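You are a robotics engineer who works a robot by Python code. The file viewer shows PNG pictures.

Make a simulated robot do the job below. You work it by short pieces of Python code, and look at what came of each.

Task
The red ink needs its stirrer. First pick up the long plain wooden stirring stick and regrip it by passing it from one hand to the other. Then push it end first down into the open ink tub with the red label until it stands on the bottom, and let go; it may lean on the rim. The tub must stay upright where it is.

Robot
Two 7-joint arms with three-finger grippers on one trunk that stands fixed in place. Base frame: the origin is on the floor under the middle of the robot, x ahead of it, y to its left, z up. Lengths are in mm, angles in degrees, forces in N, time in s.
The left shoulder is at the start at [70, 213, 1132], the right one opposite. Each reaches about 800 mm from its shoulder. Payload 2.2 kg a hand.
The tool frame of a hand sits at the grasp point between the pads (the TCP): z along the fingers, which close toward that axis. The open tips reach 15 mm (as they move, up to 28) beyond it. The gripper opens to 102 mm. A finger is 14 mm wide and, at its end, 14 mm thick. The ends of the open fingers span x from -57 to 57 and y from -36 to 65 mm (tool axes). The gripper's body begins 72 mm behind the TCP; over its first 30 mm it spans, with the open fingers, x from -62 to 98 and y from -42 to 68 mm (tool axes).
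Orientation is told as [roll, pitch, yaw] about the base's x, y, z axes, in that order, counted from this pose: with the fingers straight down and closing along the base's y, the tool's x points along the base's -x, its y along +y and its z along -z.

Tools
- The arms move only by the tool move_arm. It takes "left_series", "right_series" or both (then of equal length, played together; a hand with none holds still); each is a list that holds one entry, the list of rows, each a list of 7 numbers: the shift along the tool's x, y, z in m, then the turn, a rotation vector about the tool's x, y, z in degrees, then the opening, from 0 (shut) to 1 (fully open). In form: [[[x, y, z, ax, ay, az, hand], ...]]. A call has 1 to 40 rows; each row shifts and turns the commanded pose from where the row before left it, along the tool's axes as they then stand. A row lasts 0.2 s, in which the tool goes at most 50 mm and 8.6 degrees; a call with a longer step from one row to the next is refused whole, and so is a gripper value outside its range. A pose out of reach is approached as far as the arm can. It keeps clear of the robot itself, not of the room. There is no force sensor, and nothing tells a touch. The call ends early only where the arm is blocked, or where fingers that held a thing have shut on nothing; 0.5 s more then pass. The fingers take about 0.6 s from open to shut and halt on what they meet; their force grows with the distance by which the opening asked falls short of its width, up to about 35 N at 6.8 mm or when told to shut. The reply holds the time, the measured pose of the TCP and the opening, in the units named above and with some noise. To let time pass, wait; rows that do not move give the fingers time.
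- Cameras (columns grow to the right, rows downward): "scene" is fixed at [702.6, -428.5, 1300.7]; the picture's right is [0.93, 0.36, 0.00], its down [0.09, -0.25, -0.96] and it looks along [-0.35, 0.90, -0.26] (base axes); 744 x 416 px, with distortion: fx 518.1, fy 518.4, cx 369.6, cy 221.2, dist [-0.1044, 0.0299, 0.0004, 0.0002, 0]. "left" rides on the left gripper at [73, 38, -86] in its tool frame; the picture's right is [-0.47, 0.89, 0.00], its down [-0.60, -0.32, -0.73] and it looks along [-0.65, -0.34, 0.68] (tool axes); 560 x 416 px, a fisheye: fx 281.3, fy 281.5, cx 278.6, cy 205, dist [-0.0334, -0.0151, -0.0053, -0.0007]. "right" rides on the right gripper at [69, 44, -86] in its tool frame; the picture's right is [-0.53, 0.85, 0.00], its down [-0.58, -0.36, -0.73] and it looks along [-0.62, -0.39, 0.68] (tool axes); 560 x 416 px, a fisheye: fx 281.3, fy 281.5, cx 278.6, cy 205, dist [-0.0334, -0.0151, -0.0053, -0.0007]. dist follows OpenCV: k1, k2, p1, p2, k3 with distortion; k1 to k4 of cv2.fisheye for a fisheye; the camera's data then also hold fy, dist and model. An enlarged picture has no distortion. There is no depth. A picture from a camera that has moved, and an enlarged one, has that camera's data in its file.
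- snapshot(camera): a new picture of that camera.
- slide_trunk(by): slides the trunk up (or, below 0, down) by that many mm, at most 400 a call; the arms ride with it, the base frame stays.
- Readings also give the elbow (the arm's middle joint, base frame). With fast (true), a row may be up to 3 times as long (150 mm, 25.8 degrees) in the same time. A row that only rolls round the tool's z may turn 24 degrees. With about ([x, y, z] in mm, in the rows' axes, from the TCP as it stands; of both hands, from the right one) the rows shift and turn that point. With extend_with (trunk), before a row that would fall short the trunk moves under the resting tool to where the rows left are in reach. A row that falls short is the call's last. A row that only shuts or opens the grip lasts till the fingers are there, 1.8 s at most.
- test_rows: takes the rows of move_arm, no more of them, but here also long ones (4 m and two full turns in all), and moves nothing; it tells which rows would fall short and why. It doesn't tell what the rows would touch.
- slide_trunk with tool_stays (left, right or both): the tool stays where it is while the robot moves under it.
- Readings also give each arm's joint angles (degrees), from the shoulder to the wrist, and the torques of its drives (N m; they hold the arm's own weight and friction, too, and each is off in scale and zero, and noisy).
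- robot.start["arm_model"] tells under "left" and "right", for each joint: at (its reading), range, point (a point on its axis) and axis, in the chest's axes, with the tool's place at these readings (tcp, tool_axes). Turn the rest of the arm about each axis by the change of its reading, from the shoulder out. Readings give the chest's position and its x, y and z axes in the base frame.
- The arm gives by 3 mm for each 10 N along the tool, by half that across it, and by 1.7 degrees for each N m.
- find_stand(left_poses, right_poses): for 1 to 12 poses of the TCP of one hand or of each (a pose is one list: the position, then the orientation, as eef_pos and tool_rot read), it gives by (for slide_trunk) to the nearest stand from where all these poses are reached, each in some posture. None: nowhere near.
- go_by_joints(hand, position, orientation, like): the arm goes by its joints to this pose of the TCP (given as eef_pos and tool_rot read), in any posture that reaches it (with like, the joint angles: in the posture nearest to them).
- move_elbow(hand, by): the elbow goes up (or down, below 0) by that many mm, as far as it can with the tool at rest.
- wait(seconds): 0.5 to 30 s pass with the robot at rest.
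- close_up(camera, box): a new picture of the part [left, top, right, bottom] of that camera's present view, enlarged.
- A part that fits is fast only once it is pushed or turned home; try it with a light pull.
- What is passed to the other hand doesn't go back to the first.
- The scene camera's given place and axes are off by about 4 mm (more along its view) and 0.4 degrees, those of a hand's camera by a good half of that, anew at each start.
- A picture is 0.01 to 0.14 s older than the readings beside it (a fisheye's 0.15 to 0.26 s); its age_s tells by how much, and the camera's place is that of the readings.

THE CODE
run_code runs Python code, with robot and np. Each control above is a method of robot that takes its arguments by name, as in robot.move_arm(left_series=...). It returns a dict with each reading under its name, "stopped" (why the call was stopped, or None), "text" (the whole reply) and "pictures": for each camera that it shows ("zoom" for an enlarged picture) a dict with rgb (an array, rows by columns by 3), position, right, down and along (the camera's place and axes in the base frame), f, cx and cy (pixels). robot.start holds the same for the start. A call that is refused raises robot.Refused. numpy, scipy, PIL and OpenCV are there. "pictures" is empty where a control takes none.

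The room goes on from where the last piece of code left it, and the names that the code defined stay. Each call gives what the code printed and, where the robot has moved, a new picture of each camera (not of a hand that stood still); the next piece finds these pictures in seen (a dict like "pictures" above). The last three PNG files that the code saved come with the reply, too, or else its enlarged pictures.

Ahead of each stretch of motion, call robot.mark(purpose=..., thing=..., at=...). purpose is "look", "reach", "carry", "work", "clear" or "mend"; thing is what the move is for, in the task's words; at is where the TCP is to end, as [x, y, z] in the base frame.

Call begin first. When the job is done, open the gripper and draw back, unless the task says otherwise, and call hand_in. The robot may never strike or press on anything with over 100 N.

Request:
begin()

```text
The code runs in /workdir/runs/start0.
time: 0.0
left_eef_pos: [316.2, 372.6, 1214.2]
left_tool_rot: [0.1, -0.1, 0.2]
left_grip_width: 99.9
left_joint angles: [9.4, 128.1, 19.2, 100.0, 134.6, -107.2, 20.7]
left_joint torques: [5.44, 8.77, 5.09, -3.56, -0.01, -0.05, 0.0]
left_elbow: [63.9, 444.4, 1328.7]
right_eef_pos: [413.2, 9.6, 1257.8]
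right_tool_rot: [0.0, 0.0, -0.1]
right_grip_width: 99.6
right_joint angles: [132.1, 3.7, -85.4, 59.8, -54.4, 115.2, -113.8]
right_joint torques: [11.69, 2.71, 4.14, -4.09, -0.08, 0.01, -0.02]
right_elbow: [295.5, -203.9, 1335.9]
trunk travel left (down, up): [-669.0, 271.0]
chest position: [-0.3, 0.1, 1132.3]
chest axes: [[1.0, 0.0, 0.0], [0.0, 1.0, 0.0], [0.0, 0.0, 1.0]]
at 0 s; pictures: scene, right, left
```

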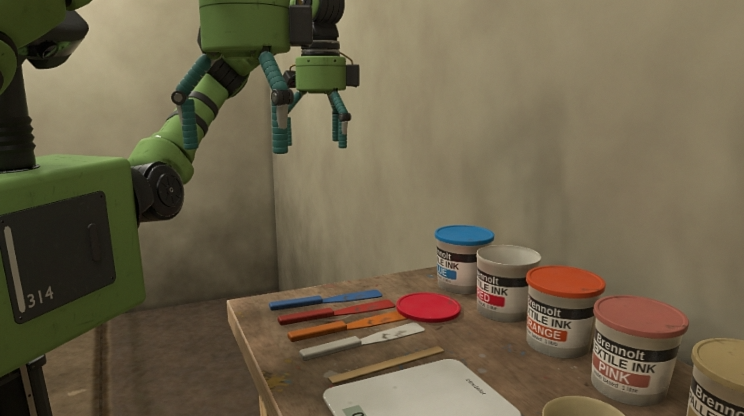

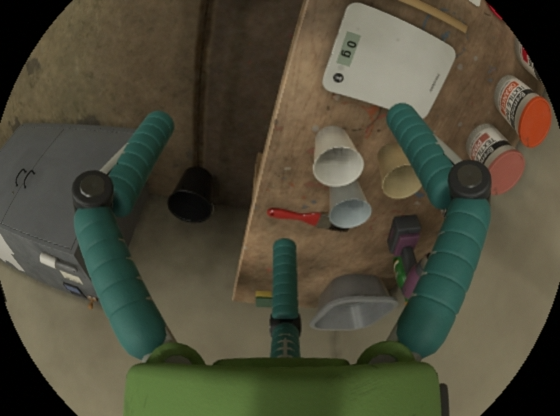

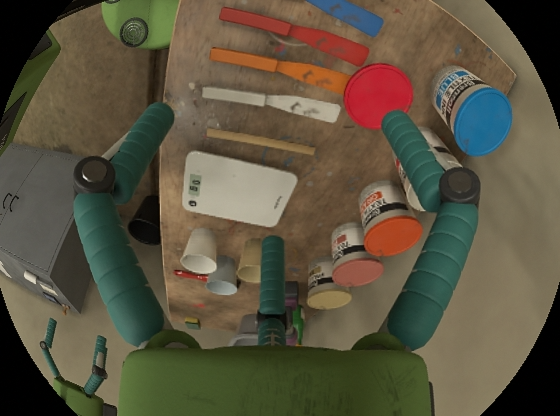

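```python
import json
s=robot.start
print(s.keys())
for k,p in s['pictures'].items():
    print(k,{a:(b if a!='rgb' else b.shape) for a,b in p.items()})
print(s['arm_model'])
r1=robot.close_up(camera='scene',box=[300,320,480,416])
r2=robot.close_up(camera='scene',box=[440,220,600,330])
r3=robot.close_up(camera='left',box=[190,90,340,190])
for r in (r1,r2,r3):
    print({a:(b if a!='rgb' else b.shape) for a,b in r['pictures']['zoom'].items()})
```

```text
dict_keys(['stopped', 'text', 'time', 'left_eef_pos', 'left_tool_rot', 'left_grip_width', 'left_joint angles', 'left_joint torques', 'left_elbow', 'right_eef_pos', 'right_tool_rot', 'right_grip_width', 'right_joint angles', 'right_joint torques', 'right_elbow', 'trunk travel left (down, up)', 'chest position', 'chest axes', 'pictures', 'arm_model'])
scene {'position': array([ 702.6, -428.5, 1300.7]), 'right': array([0.9335, 0.3585, 0.    ]), 'down': array([ 0.0949, -0.2471, -0.9643]), 'along': array([-0.3457,  0.9002, -0.2647]), 'f': 518.1, 'cx': 369.6, 'cy': 221.2, 'fy': 518.4, 'dist': array([-0.1044,  0.0299,  0.0004,  0.0002,  0.    ]), 'model': 'radial', 'age_s': 0.043, 'rgb': (416, 744, 3)}
right {'position': array([ 343.7,   54.4, 1342. ]), 'right': array([ 5.362e-01,  8.441e-01, -2.000e-04]), 'down': array([ 0.5758, -0.3656,  0.7313]), 'along': array([ 0.6172, -0.3923, -0.6821]), 'f': 281.3, 'cx': 278.6, 'cy': 205.0, 'fy': 281.5, 'dist': array([-0.0334, -0.0151, -0.0053, -0.0007]), 'model': 'fisheye', 'age_s': 0.216, 'rgb': (416, 560, 3)}
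left {'position': array([ 242.9,  410.2, 1301.4]), 'right': array([4.637e-01, 8.860e-01, 6.000e-04]), 'down': array([ 0.603 , -0.3162,  0.7325]), 'along': array([ 0.6491, -0.3392, -0.6808]), 'f': 281.3, 'cx': 278.6, 'cy': 205.0, 'fy': 281.5, 'dist': array([-0.0334, -0.0151, -0.0053, -0.0007]), 'model': 'fisheye', 'age_s': 0.247, 'rgb': (416, 560, 3)}
{'left': {'at': [9.36, 128.13, 19.16, 100.03, 134.57, -107.17, 20.68], 'range': [[-66.0, 170.0], [-23.0, 147.0], [-147.0, 147.0], [2.0, 144.0], [-164.0, 164.0], [-115.0, 115.0], [-172.0, 172.0]], 'point': [[70.0, 146.2, 0.0], [70.0, 213.3, 0.0], [60.9, 284.5, 55.1], [65.3, 444.7, 195.5], [146.5, 436.0, 241.1], [315.8, 372.3, 297.2], [315.8, 372.3, 242.2]], 'axis': [[0.0, -1.0, 0.0], [0.9867, 0.0, 0.1627], [0.1004, -0.7866, -0.6092], [0.4446, 0.5833, -0.6798], [-0.894, 0.3365, -0.296], [-0.352, -0.936, -0.0009], [-0.0012, -0.0005, 1.0]], 'slides': [False, False, False, False, False, False, False], 'tcp': [316.0, 372.4, 83.7], 'tool_axes': [[-1.0, -0.0011, -0.0012], [-0.0012, 1.0, 0.0005], [0.0012, 0.0005, -1.0]]}, 'right': {'at': [132.15, 3.66, -85.36, 59.84, -54.36, 115.16, -113.76], 'range': [[-66.0, 170.0], [-23.0, 147.0], [-147.0, 147.0], [2.0, 144.0], [-164.0, 164.0], [-115.0, 115.0], [-172.0, 172.0]], 'point': [[70.0, -146.2, 0.0], [70.0, -213.3, 0.0], [137.0, -219.0, 60.6], [293.0, -203.9, 204.9], [344.0, -146.1, 258.0], [413.2, 10.6, 338.5], [413.2, 10.6, 283.5]], 'axis': [[0.0, -1.0, 0.0], [0.6711, 0.0, -0.7414], [0.7399, -0.0638, 0.6697], [-0.6727, -0.0807, 0.7355], [0.3655, 0.828, 0.4252], [-0.9148, 0.4039, -0.0001], [0.0001, 0.0, -1.0]], 'slides': [False, False, False, False, False, False, False], 'tcp': [413.2, 10.6, 125.0], 'tool_axes': [[-1.0, 0.001, -0.0001], [0.001, 1.0, 0.0], [0.0001, 0.0, -1.0]]}}
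{'position': array([ 702.6, -428.5, 1300.7]), 'right': array([0.9335, 0.3585, 0.    ]), 'down': array([ 0.0949, -0.2471, -0.9643]), 'along': array([-0.3457,  0.9002, -0.2647]), 'f': 2103.9, 'cx': 287.1, 'cy': -395.8, 'age_s': 0.043, 'rgb': (417, 744, 3)}
{'position': array([ 702.6, -428.5, 1300.7]), 'right': array([0.9335, 0.3585, 0.    ]), 'down': array([ 0.0949, -0.2471, -0.9643]), 'along': array([-0.3457,  0.9002, -0.2647]), 'f': 1917.1, 'cx': -195.5, 'cy': 4.6, 'age_s': 0.043, 'rgb': (417, 744, 3)}
{'position': array([ 242.9,  410.2, 1301.4]), 'right': array([4.637e-01, 8.860e-01, 6.000e-04]), 'down': array([ 0.603 , -0.3162,  0.7325]), 'along': array([ 0.6491, -0.3392, -0.6808]), 'f': 952.8, 'cx': 333.8, 'cy': 522.0, 'age_s': 0.247, 'rgb': (560, 560, 3)}
at 0 s; pictures: 002_zoom.png, 003_zoom.png, 004_zoom.png
```

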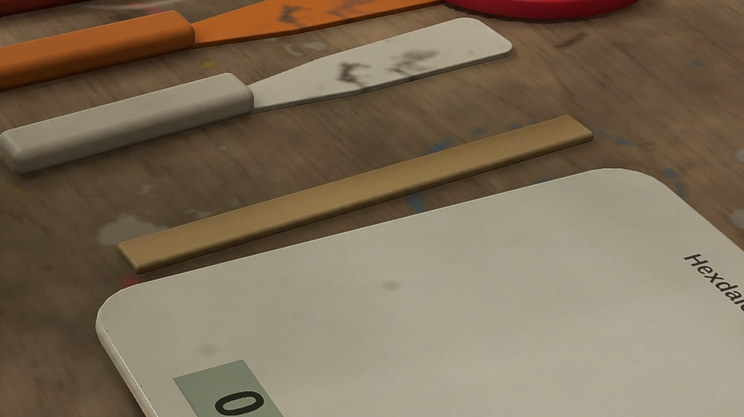

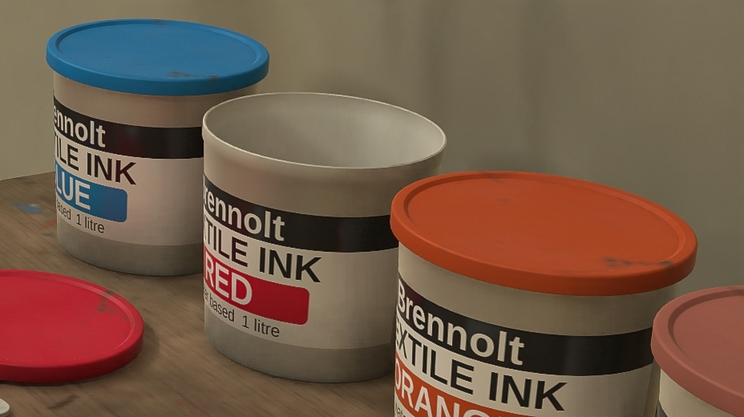

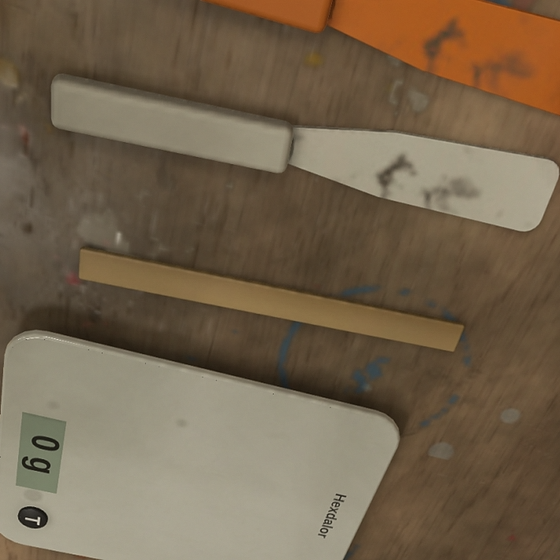

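```python
import cv2
from PIL import Image, ImageDraw
from scipy.spatial.transform import Rotation as Rot
np.set_printoptions(precision=2,suppress=True,linewidth=160)
def ray(p,uv):
    f=p['f'];fy=p.get('fy',f)
    K=np.array([[f,0,p['cx']],[0,fy,p['cy']],[0,0,1.]])
    pt=np.array([[uv]],float)
    m=p.get('model')
    if m=='fisheye': x,y=cv2.fisheye.undistortPoints(pt,K,np.array(p['dist']))[0,0]
    elif m=='radial': x,y=cv2.undistortPoints(pt,K,np.array(p['dist']))[0,0]
    else: x,y=(uv[0]-p['cx'])/f,(uv[1]-p['cy'])/fy
    d=x*np.array(p['right'])+y*np.array(p['down'])+np.array(p['along'])
    return np.array(p['position'],float),d/np.linalg.norm(d)
def proj(p,P):
    P=np.atleast_2d(np.array(P,float))-p['position']
    C=np.stack([P@p['right'],P@p['down'],P@p['along']],1)
    f=p['f'];fy=p.get('fy',f)
    K=np.array([[f,0,p['cx']],[0,fy,p['cy']],[0,0,1.]])
    m=p.get('model')
    if m=='fisheye': return cv2.fisheye.projectPoints(C[None],np.zeros(3),np.zeros(3),K,np.array(p['dist']))[0][0]
    return cv2.projectPoints(C,np.zeros(3),np.zeros(3),K,np.array(p['dist']) if m else None)[0][:,0]
def tri(*obs):
    A=np.zeros((3,3));b=np.zeros(3);R=[]
    for p,uv in obs:
        o,d=ray(p,uv);M=np.eye(3)-np.outer(d,d);A+=M;b+=M@o;R.append((M,o))
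    X=np.linalg.solve(A,b)
    return X,[round(float(np.linalg.norm(M@(X-o))),1) for M,o in R]
def onz(p,uv,z):
    o,d=ray(p,uv);return o+d*(z-o[2])/d[2]
Z1,Z2,Z3=[r['pictures']['zoom'] for r in (r1,r2,r3)]
for a,b in [((118,245),(80,252)),((137,266),(79,279)),((592,134),(455,351)),((569,115),(464,327))]:
    print(tri((Z1,a),(Z3,b)))
print('red spot',tri((Z1,(129,283)),(Z3,(74,280))))
print('blue',tri((Z1,(441,147)),(Z3,(355,291))))
print('scale spot',tri((Z1,(390,286)),(Z3,(182,423))))
print('scale lcd',tri((Z1,(174,377)),(Z3,(23,412))),tri((Z1,(243,360)),(Z3,(67,421))))
r4=robot.close_up(camera='right',box=[380,0,490,80]);Z4=r4['pictures']['zoom']
r5=robot.close_up(camera='left',box=[370,100,490,230]);Z5=r5['pictures']['zoom']
r6=robot.close_up(camera='scene',box=[150,0,400,170]);Z6=r6['pictures']['zoom']
```

```text
(array([408.73, 176.95, 877.6 ]), [3.7, 3.7])
(array([420.84, 166.85, 877.92]), [3.6, 3.6])
(array([550.15, 319.91, 877.6 ]), [5.2, 5.2])
(array([537.94, 330.33, 877.94]), [4.8, 4.8])
red spot (array([420.92, 161.76, 874.33]), [4.4, 4.4])
blue (array([494.83, 288.76, 875.44]), [2.7, 2.7])
scale spot (array([515.24, 167.35, 892.72]), [4.2, 4.2])
scale lcd (array([467.85,  93.55, 893.49]), [3.5, 3.5]) (array([484.49, 110.63, 892.87]), [3.8, 3.8])
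at 0 s; pictures: 005_zoom.png, 006_zoom.png, 007_zoom.png
```

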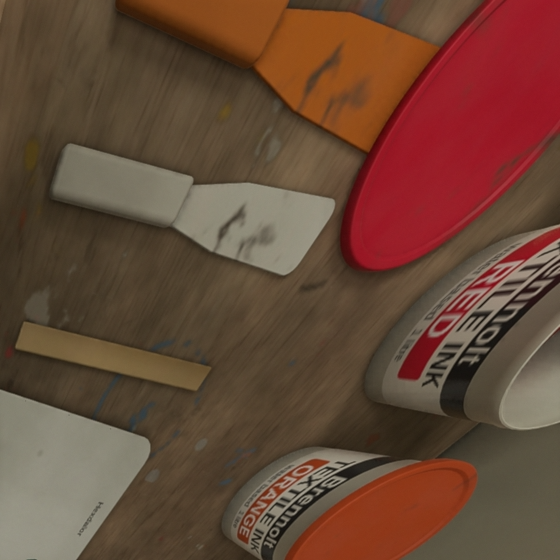

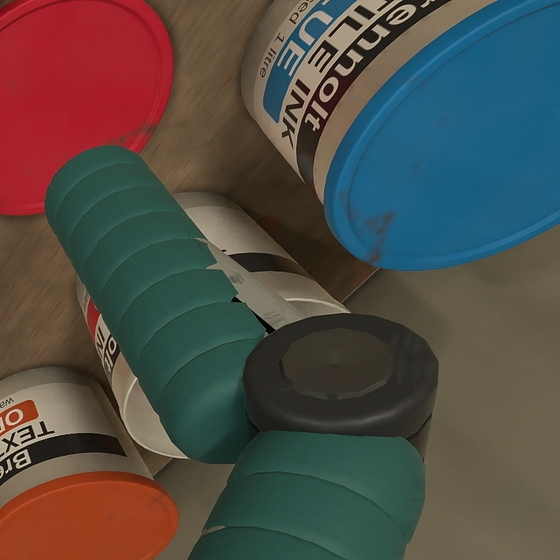

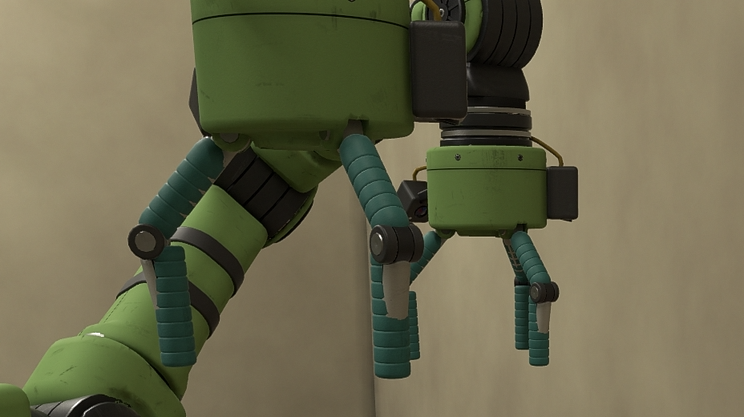

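```python
from scipy.optimize import least_squares
for a,b,c in [((118,245),(80,252),(23,322)),((137,266),(79,279),(15,348)),((592,134),(455,351),(198,390)),((569,115),(464,327),(211,366))]:
    print(tri((Z1,a),(Z3,b),(Z4,c)),tri((Z3,b),(Z4,c)),tri((Z1,a),(Z4,c)))
print('red spot',tri((Z3,(74,280)),(Z4,(9,353))))
print('yellow spot',tri((Z3,(314,59)),(Z4,(225,112))))
rim=[(203,120),(215,104),(250,95),(300,92),(350,97),(400,108),(435,124),(446,140),(435,156),(400,166),(350,168),(300,164),(250,154),(215,137)]
bot=[(205,335),(220,355),(250,369),(290,379),(330,383),(370,379)]
def fitc(P):
    P=np.array(P)[:,:2]
    r=least_squares(lambda x:np.linalg.norm(P-x[:2],axis=1)-x[2],[*P.mean(0),55]);return r.x,r.fun.std()
for z in (870,873,876): print('bottom',z,fitc([onz(Z2,u,z) for u in bot]))
for z in (975,980,985,990,995,1000): print('rim',z,fitc([onz(Z2,u,z) for u in rim]))
r7=robot.close_up(camera='scene',box=[310,350,400,400]);Z7=r7['pictures']['zoom']
r8=robot.close_up(camera='right',box=[460,0,560,130]);Z8=r8['pictures']['zoom']
r9=robot.close_up(camera='scene',box=[255,95,365,160]);Z9=r9['pictures']['zoom']
```

```text
(array([408.13, 181.42, 879.11]), [6.4, 3.4, 5.6]) (array([407.93, 184.44, 888.29]), [0.1, 0.1]) (array([405.93, 185.33, 873.64]), [5.2, 5.2])
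(array([420.59, 171.05, 879.33]), [6.4, 2.9, 5.5]) (array([420.45, 174.08, 887.73]), [0.5, 0.5]) (array([418.85, 174.29, 874.68]), [5.3, 5.3])
(array([550.79, 322.92, 880.19]), [8.5, 2.6, 6.7]) (array([549.97, 324.14, 888.3 ]), [1.6, 1.6]) (array([550.1 , 325.93, 876.76]), [7.4, 7.4])
(array([537.84, 333.23, 880.04]), [7.3, 3.2, 5.4]) (array([536.49, 333.99, 888.25]), [0.5, 0.5]) (array([536.9 , 337.08, 875.76]), [5.9, 5.9])
red spot (array([421.37, 169.3 , 883.93]), [0.5, 0.5])
yellow spot (array([383.07, 328.61, 885.32]), [1.1, 1.1])
bottom 870 (array([617.15, 518.74,  51.47]), np.float64(0.4084633361293978))
bottom 873 (array([617.74, 512.14,  51.12]), np.float64(0.40561822350250476))
bottom 876 (array([618.34, 505.54,  50.76]), np.float64(0.40277311087568657))
rim 975 (array([615.5 , 549.22,  60.76]), np.float64(0.79661498190536))
rim 980 (array([616.84, 534.21,  59.83]), np.float64(0.784385706776318))
rim 985 (array([618.18, 519.2 ,  58.89]), np.float64(0.7721564316473053))
rim 990 (array([619.52, 504.19,  57.96]), np.float64(0.7599271565182609))
rim 995 (array([620.85, 489.18,  57.03]), np.float64(0.7476978813892164))
rim 1000 (array([622.19, 474.17,  56.1 ]), np.float64(0.7354686062601918))
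at 0 s; pictures: 008_zoom.png, 009_zoom.png, 010_zoom.png
```

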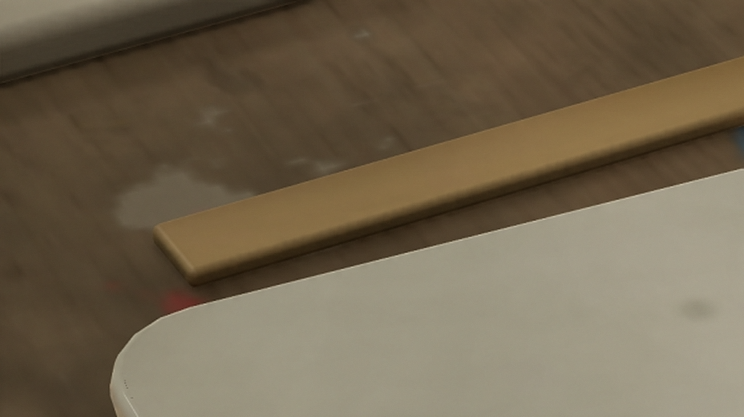

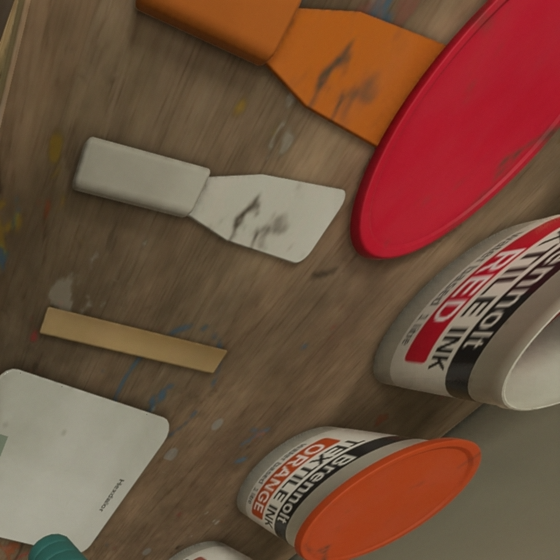

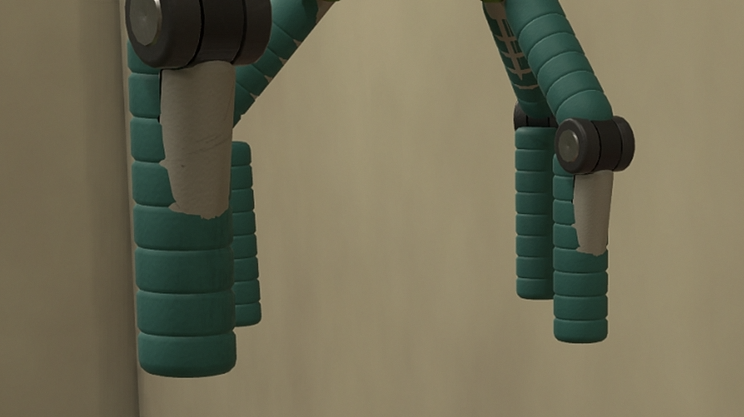

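```python
R0=np.diag([-1.,1,-1])
def Rof(rpy): return Rot.from_euler('xyz',rpy,degrees=True).as_matrix()@R0
def rpyof(R): return Rot.from_matrix(R@R0).as_euler('xyz',degrees=True)
def pose(r,h): return np.array(r[h+'_eef_pos'],float),Rof(r[h+'_tool_rot'])
for h in ('left','right'):
    p,R=pose(s,h)
    for a in (90,210,330):
        t=p+R@np.array([57*np.cos(np.radians(a)),57*np.sin(np.radians(a)),15.5])
        print(h,a,t,proj(Z9,t),proj(Z6,t),proj(s['pictures'][h],t), proj(s['pictures']['left'],t))
r10=robot.close_up(camera='left',box=[25,305,125,405]);Z10=r10['pictures']['zoom']
r11=robot.close_up(camera='right',box=[320,0,460,125]);Z11=r11['pictures']['zoom']
r12=robot.close_up(camera='left',box=[175,120,315,235]);Z12=r12['pictures']['zoom']
```

```text
left 90 [ 316.03  429.63 1198.8 ] [[564.64 276.71]] [[533.09 341.32]] [[395.28 119.93]] [[395.28 119.93]]
left 210 [ 365.69  344.3  1198.74] [[604.97 318.19]] [[548.12 356.78]] [[276.14 237.06]] [[276.14 237.06]]
left 330 [ 266.96  343.96 1198.56] [[266.9  302.97]] [[422.14 351.11]] [[167.33 111.73]] [[167.33 111.73]]
right 90 [ 413.3   66.6 1242.3] [[213.77 259.39]] [[402.33 334.87]] [[392.15 116.04]] [[101.3 337.3]]
right 210 [ 462.51  -18.99 1242.3 ] [[211.98 330.05]] [[401.67 361.2 ]] [[281.53 241.72]] [[103.08 346.83]]
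right 330 [ 363.79  -18.81 1242.3 ] [[-348.46  301.22]] [[192.82 350.46]] [[160.1  124.61]] [[ 53.19 320.03]]
at 0 s; pictures: 011_zoom.png, 012_zoom.png, 013_zoom.png
```

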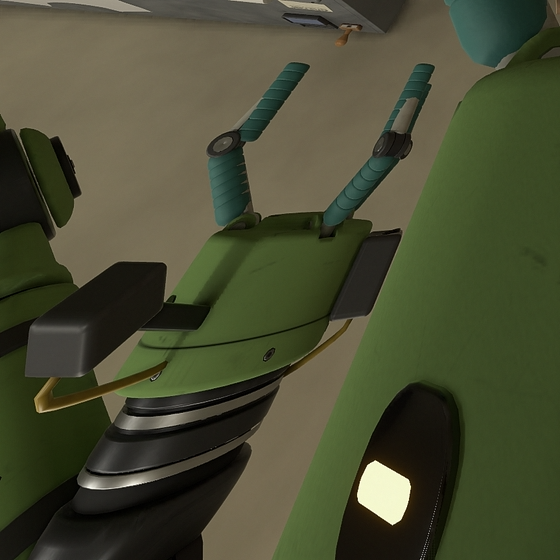

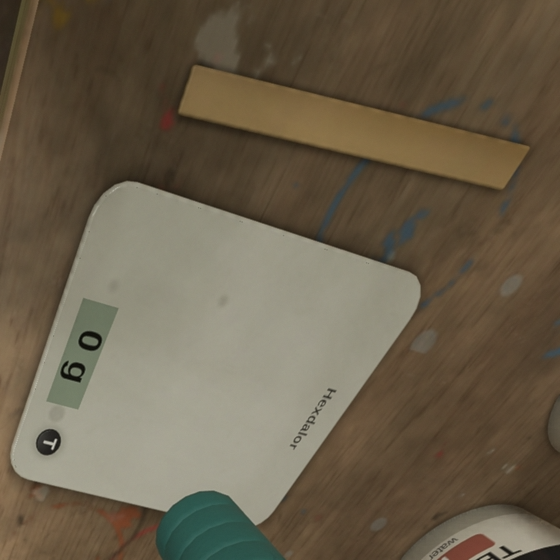

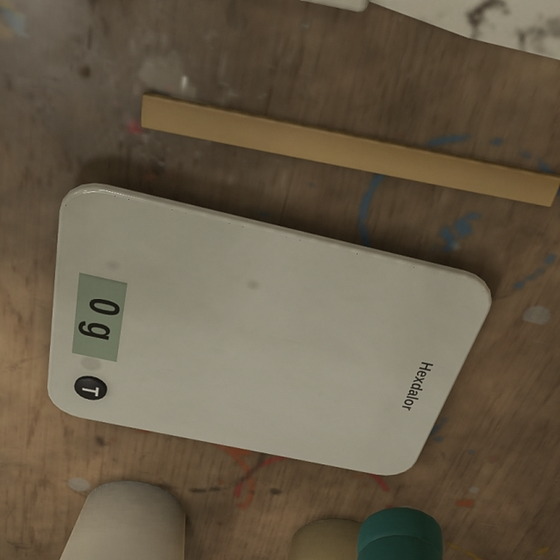

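```python
def axes(p): return np.stack([p['right'],p['down'],p['along']],1)
def corr(p,c,e=None):
    q=dict(p);A=axes(p)
    c=np.array(c) if e is None else np.array(c)+np.array(e)
    q['position']=np.array(p['position'])+A@c[:3]
    A=A@Rot.from_rotvec(c[3:],degrees=True).as_matrix()
    q['right'],q['down'],q['along']=A.T
    return q
OBS=[]  # cam, view id, picture, point, uv
def add(cam,view,p,d):
    for k,uv in d.items(): OBS.append((cam,view,p,k,uv))
add('scene','s',Z1,dict(A=(118,245),B=(137,267),C=(593,134),D=(569,115),red=(129,283),spot=(390,286),l1=(174,377),l2=(243,360),spot2=(207,350)))
add('left','l0',Z3,dict(A=(80,252),B=(79,279),C=(455,351),D=(464,327),red=(74,280),spot=(182,423),l1=(23,412),l2=(67,421),yel=(314,59),T=(33,518),w1=(510,415),w2=(441,451)))
add('left','l0',Z12,dict(l3=(117,362),l4=(72,353),spot2=(112,265),w3=(78,485),r2=(465,503)))
add('right','r0',Z11,dict(A=(194,65),B=(179,113),C=(503,188),D=(530,146),red=(167,120),spot=(223,301),l1=(84,298),l2=(118,308),l3=(79,409),l4=(47,401),T=(48,442),w1=(511,285),w2=(424,341),spot2=(113,286),w3=(40,493),r2=(440,454)))
add('right','r0',Z4,dict(yel=(225,112)))
add('scene','s',Z9,dict(L90=(538,297),L210=(581,341),L330=(236,324),R210=(187,372)))
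add('scene','s',Z6,dict(R330=(180,365)))
add('left','l0',Z10,dict(R330=(298,66),R90=(425,67)))
KNOWN={}
for h in ('left','right'):
    p,R=pose(s,h)
    p=(p+np.array(s['arm_model'][h]['tcp'])+np.array(s['chest position']))/2*0+p
    for a in (90,210,330): KNOWN[h[0].upper()+str(a)]=(p,R,a,s[h+'_grip_width']/2+7)
TABLE=['red','yel','w1','w2','w3','r2'];TOP=['A','B','C','D'];SC=['spot','spot2','l1','l2','l3','l4']
def bundle(verbose=True):
    names=sorted({o[3] for o in OBS if o[3] not in KNOWN})
    views=sorted({o[1] for o in OBS if o[0]!='scene'})
    cams=['scene','left','right']
    X0=[]
    for n in names:
        ob=[(o[2],o[4]) for o in OBS if o[3]==n]
        X0.append(tri(*ob)[0] if len(ob)>1 else onz(*ob[0],880))
    dirs=[]
    for o in OBS:
        _,d=ray(o[2],o[4]);dirs.append(axes(o[2]).T@d)
    nv=len(views)
    def unpack(x):
        return x[:18].reshape(3,6),x[18:18+6*nv].reshape(nv,6),x[18+6*nv:22+6*nv],x[22+6*nv:].reshape(-1,3)
    def fun(x):
        C,V,g,X=unpack(x);res=[]
        for o,d in zip(OBS,dirs):
            c=C[cams.index(o[0])]+(V[views.index(o[1])] if o[0]!='scene' else 0)
            q=corr(o[2],c)
            if o[3] in KNOWN:
                p,R,a,rho=KNOWN[o[3]];P=p+R@np.array([rho*np.cos(np.radians(a)),rho*np.sin(np.radians(a)),g[3]]);sig=0.9
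            else: P=X[names.index(o[3])];sig=None
            v=axes(q).T@(P-q['position']);L=np.linalg.norm(v)
            if sig is None: sig=0.15+L*0.0005
            res+=list(np.cross(v,d)/sig)
        res+=list((C/np.array([[3,3,5,.3,.3,.3],[1.8,1.8,2.5,.2,.2,.2],[1.8,1.8,2.5,.2,.2,.2]])).ravel())
        res+=list((V/np.array([.4,.4,.4,.08,.08,.08])).ravel())
        for grp,z in ((TABLE,g[0]),(TOP,g[1]),(SC,g[2])):
            res+=[(X[names.index(n)][2]-z)/0.3 for n in grp if n in names]
        res.append((g[3]-15.8)/1.0)
        return np.array(res)
    x0=np.concatenate([np.zeros(18+6*nv),[878,882,897,15.8],np.ravel(X0)])
    r=least_squares(fun,x0)
    C,V,g,X=unpack(r.x)
    cov=np.linalg.inv(r.jac.T@r.jac);sd=np.sqrt(np.diag(cov))
    if verbose:
        print('cost',2*r.cost,len(r.fun),len(x0));print(C);print(V);print('levels',g,sd[18+6*nv:22+6*nv])
        for n in TOP: print(n,X[names.index(n)],unpack(sd)[3][names.index(n)])
    return dict(zip(cams,C)),dict(zip(names,X)),g
CAL,PTS,LV=bundle()
Z2c=corr(Z2,CAL['scene'])
print('bottom',fitc([onz(Z2c,u,LV[0]) for u in bot]))
for z in (985,990,995,1000): print('rim',z,fitc([onz(Z2c,u,z) for u in rim]))
```

```text
cost 17535.315861355302 197 85
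[[-20.73   0.37  70.9    1.07   0.81   2.81]
 [-17.92  27.33  22.94   4.06  -0.53   0.12]
 [ 10.04   1.09   5.94   3.44  -2.18  -0.41]]
[[-0.89  1.35  0.59  0.65 -0.09  0.02]
 [ 0.5   0.05  0.15  0.55 -0.35 -0.07]]
levels [925.84 909.11 918.93  18.25] [1.78 1.81 1.79 0.84]
A [385.4  183.33 910.34] [0.9  1.35 1.81]
B [396.65 173.46 909.95] [0.9  1.34 1.81]
C [516.96 307.19 907.86] [1.09 1.72 1.83]
D [505.82 317.15 908.3 ] [1.07 1.75 1.83]
bottom (array([594.76, 426.43,  46.35]), np.float64(0.33471682920943385))
rim 985 (array([587.52, 536.64,  57.1 ]), np.float64(3.3045685854806712))
rim 990 (array([588.72, 521.32,  56.14]), np.float64(3.248856732326655))
rim 995 (array([589.92, 505.99,  55.18]), np.float64(3.193144879172614))
rim 1000 (array([591.12, 490.67,  54.21]), np.float64(3.1374330260185768))
at 0 s; pictures: none, as the robot has not moved
```

```python
for n in sorted({o[3] for o in OBS}):
    ob=[(o[2],o[4]) for o in OBS if o[3]==n]
    if len(ob)>1: print(n,tri(*ob))
OBS=[o for o in OBS if o[3] not in ('r2','w3')]
CAL,PTS,LV=bundle()
Z2c=corr(Z2,CAL['scene'])
print('bottom',fitc([onz(Z2c,u,LV[0]) for u in bot]))
for z in (985,990,995,1000): print('rim',z,fitc([onz(Z2c,u,z) for u in rim]))
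```

```text
A (array([408.08, 181.73, 879.22]), [6.7, 3.4, 6.0])
B (array([420.77, 171.1 , 879.16]), [6.6, 2.9, 5.9])
C (array([550.89, 322.63, 879.75]), [7.8, 2.8, 5.8])
D (array([538.05, 333.25, 880.2 ]), [7.6, 2.9, 5.8])
R330 (array([ 368.9 ,  -34.61, 1239.69]), [1.5, 1.5])
T (array([535.22,  49.45, 901.83]), [0.1, 0.1])
l1 (array([467.7 ,  97.66, 894.29]), [6.0, 2.7, 5.1])
l2 (array([484.4 , 114.39, 893.75]), [6.1, 2.8, 4.8])
l3 (array([525.88,  76.22, 901.65]), [0.5, 0.5])
l4 (array([509.02,  59.34, 901.84]), [0.6, 0.6])
r2 (array([621.33, 239.42, 993.2 ]), [2.6, 2.6])
red (array([420.71, 166.01, 875.71]), [7.1, 3.4, 5.6])
spot (array([515.41, 170.94, 894.12]), [6.9, 2.8, 5.3])
spot2 (array([471.56, 115.09, 893.78]), [6.1, 2.7, 5.1])
w1 (array([610.04, 333.9 , 883.77]), [1.5, 1.5])
w2 (array([616.8 , 287.74, 884.06]), [1.1, 1.1])
w3 (array([550.48,  34.06, 948.28]), [6.4, 6.4])
yel (array([383.07, 328.61, 885.32]), [1.1, 1.1])
cost 36.27593230904915 183 79
[[ 0.43 -4.96  2.37  0.1   0.44 -0.11]
 [ 0.09 -0.14  0.57  0.01 -0.02  0.12]
 [-1.16 -0.86  2.63 -0.1  -0.06 -0.12]]
[[ 0.   -0.01  0.01  0.   -0.    0.02]
 [-0.06 -0.04  0.07 -0.02 -0.01 -0.02]]
levels [879.   882.43 897.19  15.73] [1.85 1.81 1.78 0.85]
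A [409.5  182.43 882.53] [0.97 1.38 1.81]
B [422.14 171.81 882.46] [0.97 1.37 1.81]
C [552.51 322.38 882.29] [1.21 1.77 1.83]
D [539.74 333.02 882.45] [1.18 1.79 1.82]
bottom (array([624.27, 518.72,  50.89]), np.float64(0.40644075919016914))
rim 985 (array([623.12, 545.06,  60.44]), np.float64(0.5977345708898008))
rim 990 (array([624.35, 529.89,  59.5 ]), np.float64(0.588390714181926))
rim 995 (array([625.58, 514.73,  58.55]), np.float64(0.579046857474061))
rim 1000 (array([626.81, 499.57,  57.61]), np.float64(0.5697030007661753))
at 0 s; pictures: none, as the robot has not moved
```

```python
from scipy.spatial.transform import Slerp
def rows_from(p0,R0_,poses):
    rows=[];p,R=np.array(p0,float),R0_
    for q,Q,g in poses:
        rows.append([*(R.T@(q-p)/1000),*Rot.from_matrix(R.T@Q).as_rotvec(degrees=True),float(g)]);p,R=q,Q
    return [[float(v) for v in r] for r in rows]
def ease(n,a=0.3):
    t=(np.arange(n)+0.5)/n
    v=np.minimum(1,np.minimum(t,1-t)/a);v=np.sin(v*np.pi/2)
    return np.cumsum(v)/v.sum()
def bez(P,t):
    P=[np.array(p,float) for p in P]
    while len(P)>1: P=[(1-t)*a+t*b for a,b in zip(P[:-1],P[1:])]
    return P[0]
def sm(t,a,b):
    return float(np.clip((t-a)/(b-a),0,1))
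def path(P,Ra,Rb,ga,gb,n,rot=(0,1),grip=(0,1)):
    rv=Rot.from_matrix(Ra.T@Rb).as_rotvec()
    return [(bez(P,t),Ra@Rot.from_rotvec(rv*sm(t,*rot)).as_matrix(),ga+(gb-ga)*sm(t,*grip)) for t in ease(n)]
def lim(rows):
    a=np.array(rows);return len(a),np.linalg.norm(a[:,:3],axis=1).max()*1000,np.linalg.norm(a[:,3:6],axis=1).max()
def fk(h,q,chest=(0,0,1132.3),full=False):
    m=s['arm_model'][h];R=np.eye(3);t=np.zeros(3);pts=[]
    for a,p,ax,qq in zip(m['at'],m['point'],m['axis'],q):
        p=np.array(p);pts.append(R@p+t+chest)
        Q=Rot.from_rotvec(np.array(ax)/np.linalg.norm(ax)*np.radians(qq-a)).as_matrix()
        t=t+R@(p-Q@p);R=R@Q
    out=(R@np.array(m['tcp'])+t+chest,R@np.array(m['tool_axes']).T)
    return out+(pts,) if full else out
E0=(PTS['A']+PTS['B'])/2;E1=(PTS['C']+PTS['D'])/2
u=E1-E0;u[2]=0;Ls=np.linalg.norm(u);u/=Ls;nrm=np.array([-u[1],u[0],0]);yaw=np.degrees(np.arctan2(u[1],u[0]))
print(Ls,yaw)
Z3c=corr(Z3,CAL['left'])
for nm,uv,z in [('scale',(45,332),895),('scale',(200,366),895),('handle',(58,128),895),('handle',(280,173),895)]:
    P=onz(Z3c,uv,z)-E0;print(nm,P@u,P@nrm)
Rg=Rof([0,0,yaw]);G=E0+34*u-6.5*nrm;G[2]=LV[0]+28.5
pR,RR=pose(s,'right');pL,RL=pose(s,'left')
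pre=G+[0,0,35]
rows=rows_from(pR,RR,path([pR,pre+[0,-20,170],pre+[0,0,70],pre],RR,Rg,1,0.6,14,rot=(0,.85),grip=(0,.85)))
print(G,lim(rows));print(robot.test_rows(right_series=[rows+[[0,0,.035,0,0,0,.6]]])['text'])
def Rhead(az,down,camup):
    z=np.array([np.cos(np.radians(az))*np.cos(np.radians(down)),np.sin(np.radians(az))*np.cos(np.radians(down)),-np.sin(np.radians(down))])
    y=np.array([-np.sin(np.radians(az)),np.cos(np.radians(az)),0])*(-1 if camup else 1)
    return np.stack([np.cross(y,z),y,z],1)
H=np.array([520,190,1065.]);RH=Rhead(yaw,0,False)
RLh=Rhead(yaw-90,25,True);HL=H+[0,0,144]
print(rpyof(RH),rpyof(RLh),np.degrees(Rot.from_matrix(RL.T@RLh).magnitude()))
T=np.array([625,519,1060.]);RT=Rhead(15,25,True)
rr=rows_from(pR,RR,[(pre,Rg,.6),(G,Rg,.6),(pre,Rg,.6),(H,RH,.6),(H,RH,.6),(H-70*RH[:,2],RH,.6),(H-70*RH[:,2],RH,.6),(H-70*RH[:,2],RH,.6)])
rl=rows_from(pL,RL,[(pL,RL,1)]*3+[(HL-70*RLh[:,2],RLh,.6),(HL,RLh,.6),(HL,RLh,.6),(T+[0,0,149],RT,.6),(T,RT,.6)])
t=robot.test_rows(right_series=[rr],left_series=[rl]);print(t)
```

```text
199.13276580542828 49.12860021182204
scale -14.173218124751294 -35.54878330236756
scale 66.3121183365741 -39.30901089311792
handle -9.90938167450538 75.04733060345407
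handle 87.50522836038417 76.63828870988993
[442.98 198.58 907.5 ] (14, np.float64(46.66709049866006), np.float64(5.276154269656729))
right hand would fall short: row 9, 11 (row 9: the arm would meet the robot's body; short by 21.0 mm and 4.0 degrees; no clear posture reaches the last pose from here; it does with the tool turned by [15.0, 1.0, 0.0] degrees about the base axes; with extend_with the robot looks for a place from which the rows are in reach)
solution.py:74: UserWarning: Gimbal lock detected. Setting third angle to zero since it is not possible to uniquely determine all angles.
[ 49.13 -90.     0.  ] [  0.    65.   139.13] 145.65483578451548
{'stopped': None, 'text': 'right hand would fall short: row 1, 2, 3, 4, 5, 6, 7, 8 (row 1: joint 2 at its end (1 is at the shoulder); short by 15.0 mm and 2.0 degrees; another posture of the arm reaches the last pose; with extend_with the robot looks for a place from which the rows are in reach)', 'right hand would fall short': 'row 1, 2, 3, 4, 5, 6, 7, 8 (row 1: joint 2 at its end (1 is at the shoulder); short by 15.0 mm and 2.0 degrees; another posture of the arm reaches the last pose; with extend_with the robot looks for a place from which the rows are in reach)', 'pictures': {}}
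at 0 s; pictures: scene
```

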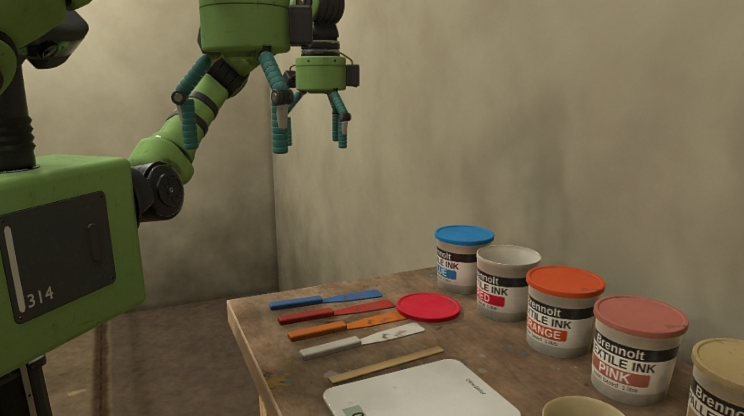

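```python
import warnings;warnings.filterwarnings('ignore')
def P6(p,R): return [float(v) for v in (*p,*rpyof(R))]
for d in (26,34,45):
    g=E0+d*u-6.5*nrm;g[2]=907.5
    print(d,g,robot.find_stand(right_poses=[P6(g,Rg)])['text'],'|',robot.find_stand(right_poses=[P6(g,Rg),P6(g+[0,0,40],Rg)])['text'])
print(robot.test_rows(right_series=[rows_from(pR,RR,[(G,Rg,.6)])])['text'])
def ik(h,p,R,q0,chest=(0,0,1132.3),w=0.02):
    rg=np.array(s['arm_model'][h]['range'])
    q0=np.clip(q0,rg[:,0]+.01,rg[:,1]-.01)
    def f(q):
        a,A=fk(h,q,chest);return np.concatenate([a-p,3*Rot.from_matrix(A@R.T).as_rotvec(degrees=True),w*(q-q0)])
    r=least_squares(f,q0,bounds=(rg[:,0],rg[:,1]));return r.x,np.linalg.norm(r.fun[:6])
rng=np.random.default_rng(0)
for dz in (0,100,-100):
  for i in range(4):
    q0=np.array(s['right_joint angles'])+rng.normal(0,40,7)
    q,e=ik('right',G,Rg,q0,(0,0,1132.3+dz));print(dz,q,round(e,1),fk('right',q,(0,0,1132.3+dz),True)[2][3])
```

```text
26 [437.75 192.53 907.5 ] by: 0.0 | by: 0.0
34 [442.98 198.58 907.5 ] by: None | by: None
45 [450.18 206.89 907.5 ] by: None | by: None
right hand would fall short: row 1 (row 1: joint 2 at its end (1 is at the shoulder); short by 14.0 mm and 2.0 degrees; no clear posture reaches the last pose from here; it does with the tool turned by [15.0, 1.0, 0.0] degrees about the base axes; with extend_with the robot looks for a place from which the rows are in reach)
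0 [  88.27  -23.    -90.04   51.14  -91.78   88.16 -154.97] 5.2 [ 336.26  -68.93 1124.16]
0 [  88.67  -23.    -90.7    51.14  -90.98   87.76 -154.96] 5.2 [ 336.3   -68.94 1125.71]
0 [  88.4   -23.    -90.26   51.14  -91.51   88.03 -154.97] 5.2 [ 336.27  -68.94 1124.67]
0 [  88.45  -23.    -90.33   51.14  -91.42   87.99 -154.97] 5.2 [ 336.28  -68.94 1124.85]
100 [  73.36  -23.    -90.27   48.16 -105.86   82.14 -157.13] 9.2 [ 325.17  -68.94 1155.81]
100 [  73.49  -23.    -90.5    48.17 -105.59   82.01 -157.09] 9.2 [ 325.31  -68.94 1156.29]
100 [  73.45  -23.    -90.43   48.16 -105.67   82.05 -157.11] 9.2 [ 325.27  -68.94 1156.14]
100 [  73.5   -23.    -90.53   48.16 -105.56   82.   -157.1 ] 9.2 [ 325.32  -68.94 1156.34]
-100 [ 131.68  -23.   -136.16   63.44  -10.17   60.79  172.  ] 48.6 [ 285.33  -77.08 1196.24]
-100 [ 103.61  -23.    -90.27   49.25  -77.04   91.94 -156.46] 7.6 [ 328.95  -68.94 1094.8 ]
-100 [ 103.63  -23.    -90.31   49.25  -76.99   91.92 -156.46] 7.6 [ 328.93  -68.94 1094.88]
-100 [ 103.38  -23.    -89.88   49.25  -77.51   92.16 -156.41] 7.6 [ 329.15  -68.93 1093.96]
at 0 s; pictures: scene
```

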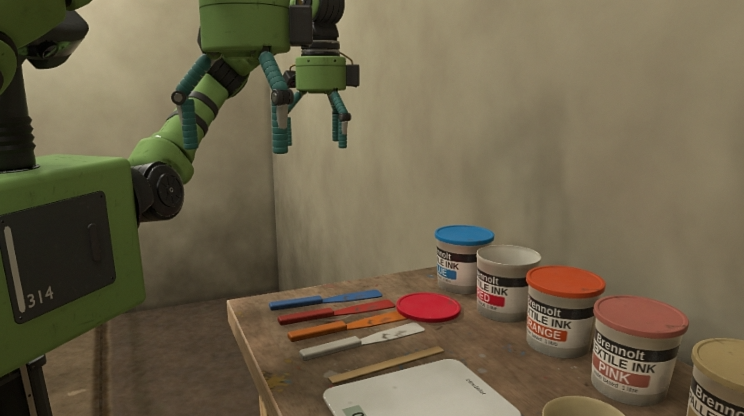

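```python
def lean(R,deg,az):
    ax=np.array([np.sin(np.radians(az)),-np.cos(np.radians(az)),0])
    return Rot.from_rotvec(ax*np.radians(deg)).as_matrix()@R
print(lean(Rg,5,68)[:,2])
def tst(g,R):
    Rm=lean(Rg,12,68)
    rr=rows_from(pR,RR,[(g+[0,-60,170],Rm,.6),(g+[0,0,30],R,.6),(g,R,.6),(g,R,.6)])
    return robot.test_rows(right_series=[rr])['text']
for d in (14,20,24,28):
  for l in (0,1,2,3,4):
    g=E0+d*u-6.5*nrm;g[2]=907.5
    R=lean(Rg,l,68)
    q,e=ik('right',g,R,np.array([88,-23,-90,51,-91,88,-155.]))
    print(d,l,round(q[1],1),tst(g,R)[:140])
```

```text
[ 0.03  0.08 -1.  ]
14 0 -20.1 every row is in reach
14 1 -19.1 every row is in reach
14 2 -18.2 every row is in reach
14 3 -17.3 every row is in reach
14 4 -16.4 every row is in reach
20 0 -21.6 every row is in reach
20 1 -20.6 every row is in reach
20 2 -19.6 every row is in reach
20 3 -18.7 every row is in reach
20 4 -17.7 every row is in reach
24 0 -22.7 every row is in reach
24 1 -21.6 every row is in reach
24 2 -20.6 every row is in reach
24 3 -19.6 every row is in reach
24 4 -18.7 every row is in reach
28 0 -23.0 every row is in reach
28 1 -22.7 every row is in reach
28 2 -21.6 every row is in reach
28 3 -20.6 every row is in reach
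28 4 -19.6 every row is in reach
at 0 s; pictures: scene
```

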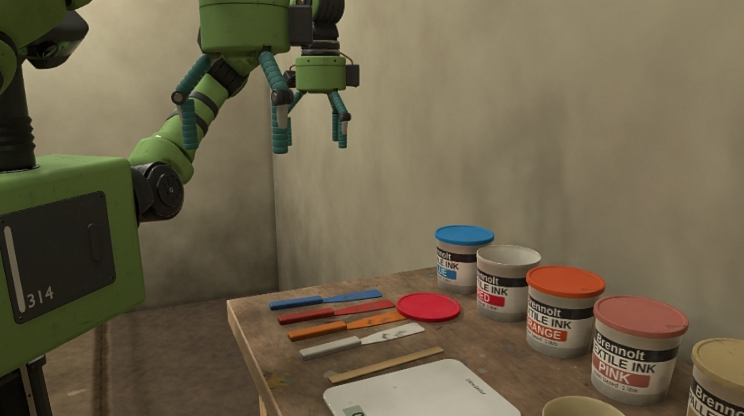

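```python
G=E0+23*u-6.5*nrm;G[2]=LV[0]+28.5
pre=G+[0,0,25]
pa=path([pR,[420,90,1120],pre+[0,-8,75],pre],RR,Rg,1,0.55,13,rot=(0,.9),grip=(0,.85))
rowsA=rows_from(pR,RR,pa)
print(lim(rowsA),robot.test_rows(right_series=[rowsA+[[0,0,.025,0,0,0,.55]]])['text'])
def simq(h,q,poses,pr=True):
    q=np.array(q,float)
    for p,R,g in poses:
        q,e=ik(h,p,R,q)
        if pr: print(p,q,round(e,1),fk(h,q,full=True)[2][3])
    return q
qG=simq('right',s['right_joint angles'],pa+[(G,Rg,0)])
def Rtake(uu,nn,al):
    # uu: along the stick toward the taken end, nn: face normal (tool y)
    z0=np.cross(uu,nn);z=z0*np.cos(np.radians(al))-uu*np.sin(np.radians(al))
    return np.stack([np.cross(nn,z),nn,z],1)
H=np.array([420,70,1110.]);RH=Rg
HL=H+155*u+6.5*nrm+[0,0,-26-4];RLh=Rtake(u,np.array([0,0,1.]),22)
RT=Rhead(15,22,True)
print(np.degrees(Rot.from_matrix(RL.T@RLh).magnitude()),np.degrees(Rot.from_matrix(RT.T@RLh).magnitude()))
pl=path([pL,HL-170*RLh[:,2]+[0,0,40],HL-70*RLh[:,2]],RL,RLh,1,.6,24)+path([HL-70*RLh[:,2],HL],RLh,RLh,.6,.6,2)
pl2=path([HL,HL+[0,120,100],T+[0,-30,190],T+[0,0,150]],RLh,RT,0,0,12)+[(T,RT,0)]
q=simq('left',s['left_joint angles'],pl+pl2)
print(robot.test_rows(left_series=[rows_from(pL,RL,pl+pl2)])['text'])
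```

```text
(13, np.float64(43.78761038772146), np.float64(5.36224481764085)) every row is in reach
[ 413.61   14.34 1249.72] [ 131.43    3.72  -85.41   61.22  -54.57  114.08 -113.94] 0.0 [ 295.58 -204.22 1334.37]
[ 414.88   27.92 1227.11] [ 129.25    3.17  -85.6    64.34  -55.52  111.02 -114.69] 0.0 [ 303.09 -201.33 1325.5 ]
[ 417.     48.26 1194.37] [ 126.08    1.64  -86.17   67.42  -57.34  106.94 -116.52] 0.0 [ 313.25 -193.22 1311.82]
[ 419.74   71.81 1157.55] [ 122.48   -0.93  -87.21   69.09  -59.83  102.82 -119.54] 0.0 [ 323.29 -179.66 1295.13]
[ 422.67   94.94 1121.88] [ 118.95   -4.09  -88.57   69.08  -62.51   99.23 -123.4 ] 0.0 [ 331.13 -163.08 1277.52]
[ 425.61  116.8  1087.92] [ 115.53   -7.55  -90.15   67.72  -65.16   96.17 -127.96] 0.0 [ 336.44 -145.09 1259.41]
[ 428.43  136.84 1055.73] [ 112.19  -11.12  -91.83   65.33  -67.65   93.53 -133.13] 0.0 [ 339.26 -126.9  1241.08]
[ 430.98  154.52 1025.39] [ 108.93  -14.58  -93.57   62.29  -69.92   91.24 -138.78] 0.0 [ 339.88 -109.57 1222.89]
[433.12 169.31 996.97] [ 105.74  -17.74  -95.3    58.99  -71.96   89.22 -144.74] 0.0 [ 338.83  -94.1  1205.26]
[434.7  180.52 970.85] [ 102.71  -20.34  -96.97   55.96  -73.74   87.39 -150.73] 0.0 [ 336.95  -81.63 1188.88]
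[435.53 187.06 950.08] [ 100.29  -21.99  -98.39   53.97  -75.05   85.86 -154.41] 0.0 [ 335.43  -73.94 1176.18]
[435.77 189.69 936.96] [  98.83  -22.71  -99.41   53.14  -75.74   84.77 -154.59] 0.0 [ 334.82  -70.65 1168.65]
[435.79 190.26 932.5 ] [  98.35  -22.88  -99.75   52.98  -75.98   84.39 -154.61] 0.0 [ 334.75  -69.9  1166.16]
[435.79 190.26 907.5 ] [  95.23  -23.   -101.01   53.01  -78.22   82.57 -154.34] 0.0 [ 335.99  -69.43 1151.09]
160.9607416055446 102.67813256681997
[ 317.62  372.25 1213.11] [   9.61  127.64   19.15  100.87  133.9  -106.42   20.61] 0.0 [  64.78  446.34 1325.83]
[ 321.79  371.2  1209.91] [  10.13  126.7    19.52  102.32  132.51 -104.88   19.69] 0.0 [  63.6   449.34 1322.12]
[ 328.41  369.43 1204.82] [  11.03  125.08   20.02  104.69  130.21 -102.44   18.23] 0.0 [  61.82  454.43 1315.55]
[ 337.06  366.94 1198.16] [ 12.31 122.71  20.49 107.89 127.03 -99.3   16.33] 0.0 [  59.76  461.63 1305.56]
[ 347.18  363.72 1190.35] [ 14.   119.49  20.73 111.76 122.99 -95.77  14.07] 0.0 [  58.02  470.81 1291.46]
[ 358.17  359.84 1181.84] [ 16.14 115.32  20.53 116.04 118.12 -92.25  11.49] 0.0 [  57.46  481.6  1272.46]
[ 369.4   355.41 1173.11] [ 18.8  110.05  19.75 120.42 112.48 -89.29   8.56] 0.0 [  59.35  493.28 1247.56]
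[ 380.34  350.59 1164.58] [ 22.06 103.27  18.49 124.56 106.14 -87.76   5.22] 0.0 [  65.94  504.75 1214.93]
[ 390.83  345.44 1156.36] [ 24.86  93.48  18.69 128.26  98.74 -89.45   1.16] 0.0 [  83.14  513.78 1168.75]
[ 400.89  339.95 1148.45] [ 23.29  82.4   23.36 131.38  91.54 -92.47  -4.95] 0.0 [ 105.55  513.76 1116.48]
[ 410.51  334.13 1140.85] [ 19.92  73.46  28.02 133.75  86.19 -92.53 -13.22] 0.0 [ 118.71  506.27 1072.43]
[ 419.69  327.97 1133.55] [ 16.48  65.97  31.45 135.23  82.51 -90.34 -22.86] 0.0 [ 124.48  494.87 1034.63]
[ 428.44  321.48 1126.56] [ 13.43  59.4   33.64 135.73  80.46 -86.78 -33.5 ] 0.0 [ 125.75  481.03 1001.91]
[ 436.75  314.65 1119.88] [ 11.03  53.62  34.68 135.17  80.12 -82.59 -44.96] 0.0 [124.91 465.84 974.2 ]
[ 444.62  307.48 1113.5 ] [  9.47  48.59  34.72 133.58  81.45 -78.51 -57.1 ] 0.0 [124.1  450.35 951.55]
[ 452.05  299.98 1107.43] [  8.87  44.26  33.93 131.03  84.27 -75.24 -69.78] 0.0 [125.14 435.32 933.66]
[ 459.05  292.15 1101.67] [  9.29  40.54  32.56 127.64  88.2  -73.33 -82.76] 0.0 [129.3  421.12 919.97]
[ 465.53  284.07 1096.28] [ 10.65  37.37  30.82 123.58  92.65 -73.05 -95.48] 0.0 [136.92 408.07 910.1 ]
[ 471.25  276.16 1091.47] [  12.64   34.8    28.97  119.23   96.9   -74.19 -107.05] 0.0 [147.02 396.89 903.93]
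[ 476.04  268.85 1087.4 ] [  14.88   32.86   27.2   115.    100.47  -76.18 -116.83] 0.0 [157.97 388.02 900.95]
[ 479.79  262.6  1084.18] [  17.01   31.5    25.62  111.28  103.18  -78.38 -124.52] 0.0 [168.15 381.49 900.21]
[ 482.46  257.81 1081.86] [  18.74   30.61   24.37  108.39  105.02  -80.29 -130.03] 0.0 [176.29 377.09 900.65]
[ 484.06  254.79 1080.47] [  19.87   30.11   23.57  106.56  106.08  -81.56 -133.33] 0.0 [181.5  374.58 901.34]
[ 484.59  253.76 1080.  ] [  20.26   29.96   23.29  105.93  106.43  -82.   -134.44] 0.0 [183.29 373.77 901.64]
[ 500.55  222.61 1080.  ] [  22.47   27.49   18.39  106.95  102.27  -78.78 -133.22] 0.0 [195.88 360.59 899.39]
[ 516.51  191.46 1080.  ] [  24.86   24.87   13.52  107.14   97.94  -75.82 -132.17] 0.0 [209.22 346.26 898.36]
[ 516.68  199.82 1086.84] [  25.89   26.66   13.84  107.53   97.3   -76.42 -131.31] 0.0 [211.48 354.78 904.8 ]
[ 518.86  224.18 1105.53] [  29.27   31.63   14.34  107.53   95.68  -78.43 -129.79] 0.0 [218.04 377.54 925.18]
[ 525.96  261.35 1131.06] [  35.22   38.45   13.69  105.1    93.41  -81.76 -130.02] 0.0 [226.61 406.21 958.95]
[ 538.29  304.45 1156.97] [  43.12   44.97   10.66   99.96   90.14  -85.34 -133.37] 0.0 [233.91 430.23 998.64]
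[ 553.74  347.5  1179.31] [  51.89   49.64    5.56   93.49   85.38  -88.13 -139.2 ] 0.0 [ 239.68  444.93 1035.64]
[ 570.76  388.98 1197.5 ] [  60.56   52.3    -0.51   86.88   79.01  -89.52 -146.5 ] 0.0 [ 244.94  451.78 1066.64]
[ 587.77  427.42 1210.96] [  67.71   53.49   -6.33   81.25   71.63  -88.92 -154.11] 0.0 [ 249.22  453.84 1089.75]
[ 603.22  461.34 1219.11] [  72.14   54.07  -11.16   77.67   64.09  -86.16 -160.71] 0.0 [ 251.39  454.26 1103.54]
[ 615.55  489.26 1221.39] [  73.23   54.8   -14.76   77.     56.79  -81.71 -165.11] 0.0 [ 250.22  455.53 1107.09]
[ 622.65  507.86 1218.03] [  71.28   55.99  -17.01   79.2    50.25  -76.96 -166.49] 0.0 [ 245.2   458.61 1102.03]
[ 624.83  516.7  1212.58] [  68.44   57.21  -18.14   82.19   45.37  -73.6  -165.82] 0.0 [ 238.96  462.   1094.98]
[ 625.  519. 1210.] [  67.16   57.73  -18.49   83.52   43.49  -72.43 -165.23] 0.0 [ 236.12  463.44 1091.98]
[ 625.  519. 1060.] [  34.42   60.26   -8.73   92.15   38.31  -54.07 -155.82] 0.0 [ 180.19  473.01 1021.85]
every row is in reach
at 0 s; pictures: scene
```

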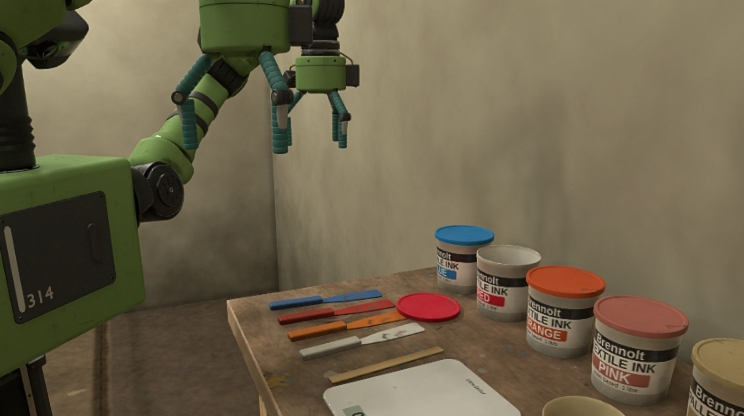

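```python
pre=G+[0,0,22]-3*u
pa=path([pR,[420,90,1120],pre+[0,-8,75],pre],RR,Rg,1,0.52,14,rot=(0,.9),grip=(0,.85))
rowsA=rows_from(pR,RR,pa);print(lim(rowsA))
robot.mark(purpose='reach',thing='wooden stirring stick',at=[float(v) for v in G])
m=robot.move_arm(right_series=[rowsA]);print(m['text']);print(pre)
CR=(pre.copy(),Rg.copy())
```

```text
(14, np.float64(40.29325275540085), np.float64(4.983034588009127))
time: 3.4
left_eef_pos: [316.2, 372.6, 1214.2]
left_tool_rot: [0.1, -0.1, 0.2]
left_grip_width: 99.9
left_joint angles: [9.4, 128.1, 19.1, 100.1, 134.5, -107.1, 20.7]
left_joint torques: [5.45, 8.64, 5.02, -3.6, 0.01, -0.05, 0.01]
left_elbow: [63.9, 444.4, 1328.7]
right_eef_pos: [434.2, 189.0, 927.8]
right_tool_rot: [0.0, 0.0, 49.1]
right_grip_width: 51.1
right_joint angles: [99.6, -22.7, -102.6, 54.2, -73.1, 82.2, -154.4]
right_joint torques: [12.77, 1.9, 4.95, -3.09, -0.11, -0.04, -0.05]
right_elbow: [338.1, -73.2, 1170.8]
right joints allow a turn about the tool's z of: [320.0, -10.0]
trunk travel left (down, up): [-669.0, 271.0]
chest position: [0.8, 1.0, 1133.0]
chest axes: [[1.0, 0.0, 0.0], [0.0, 1.0, 0.0], [0.0, 0.0, 1.0]]
[433.82 187.99 929.5 ]
at 3 s; pictures: scene, right
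```

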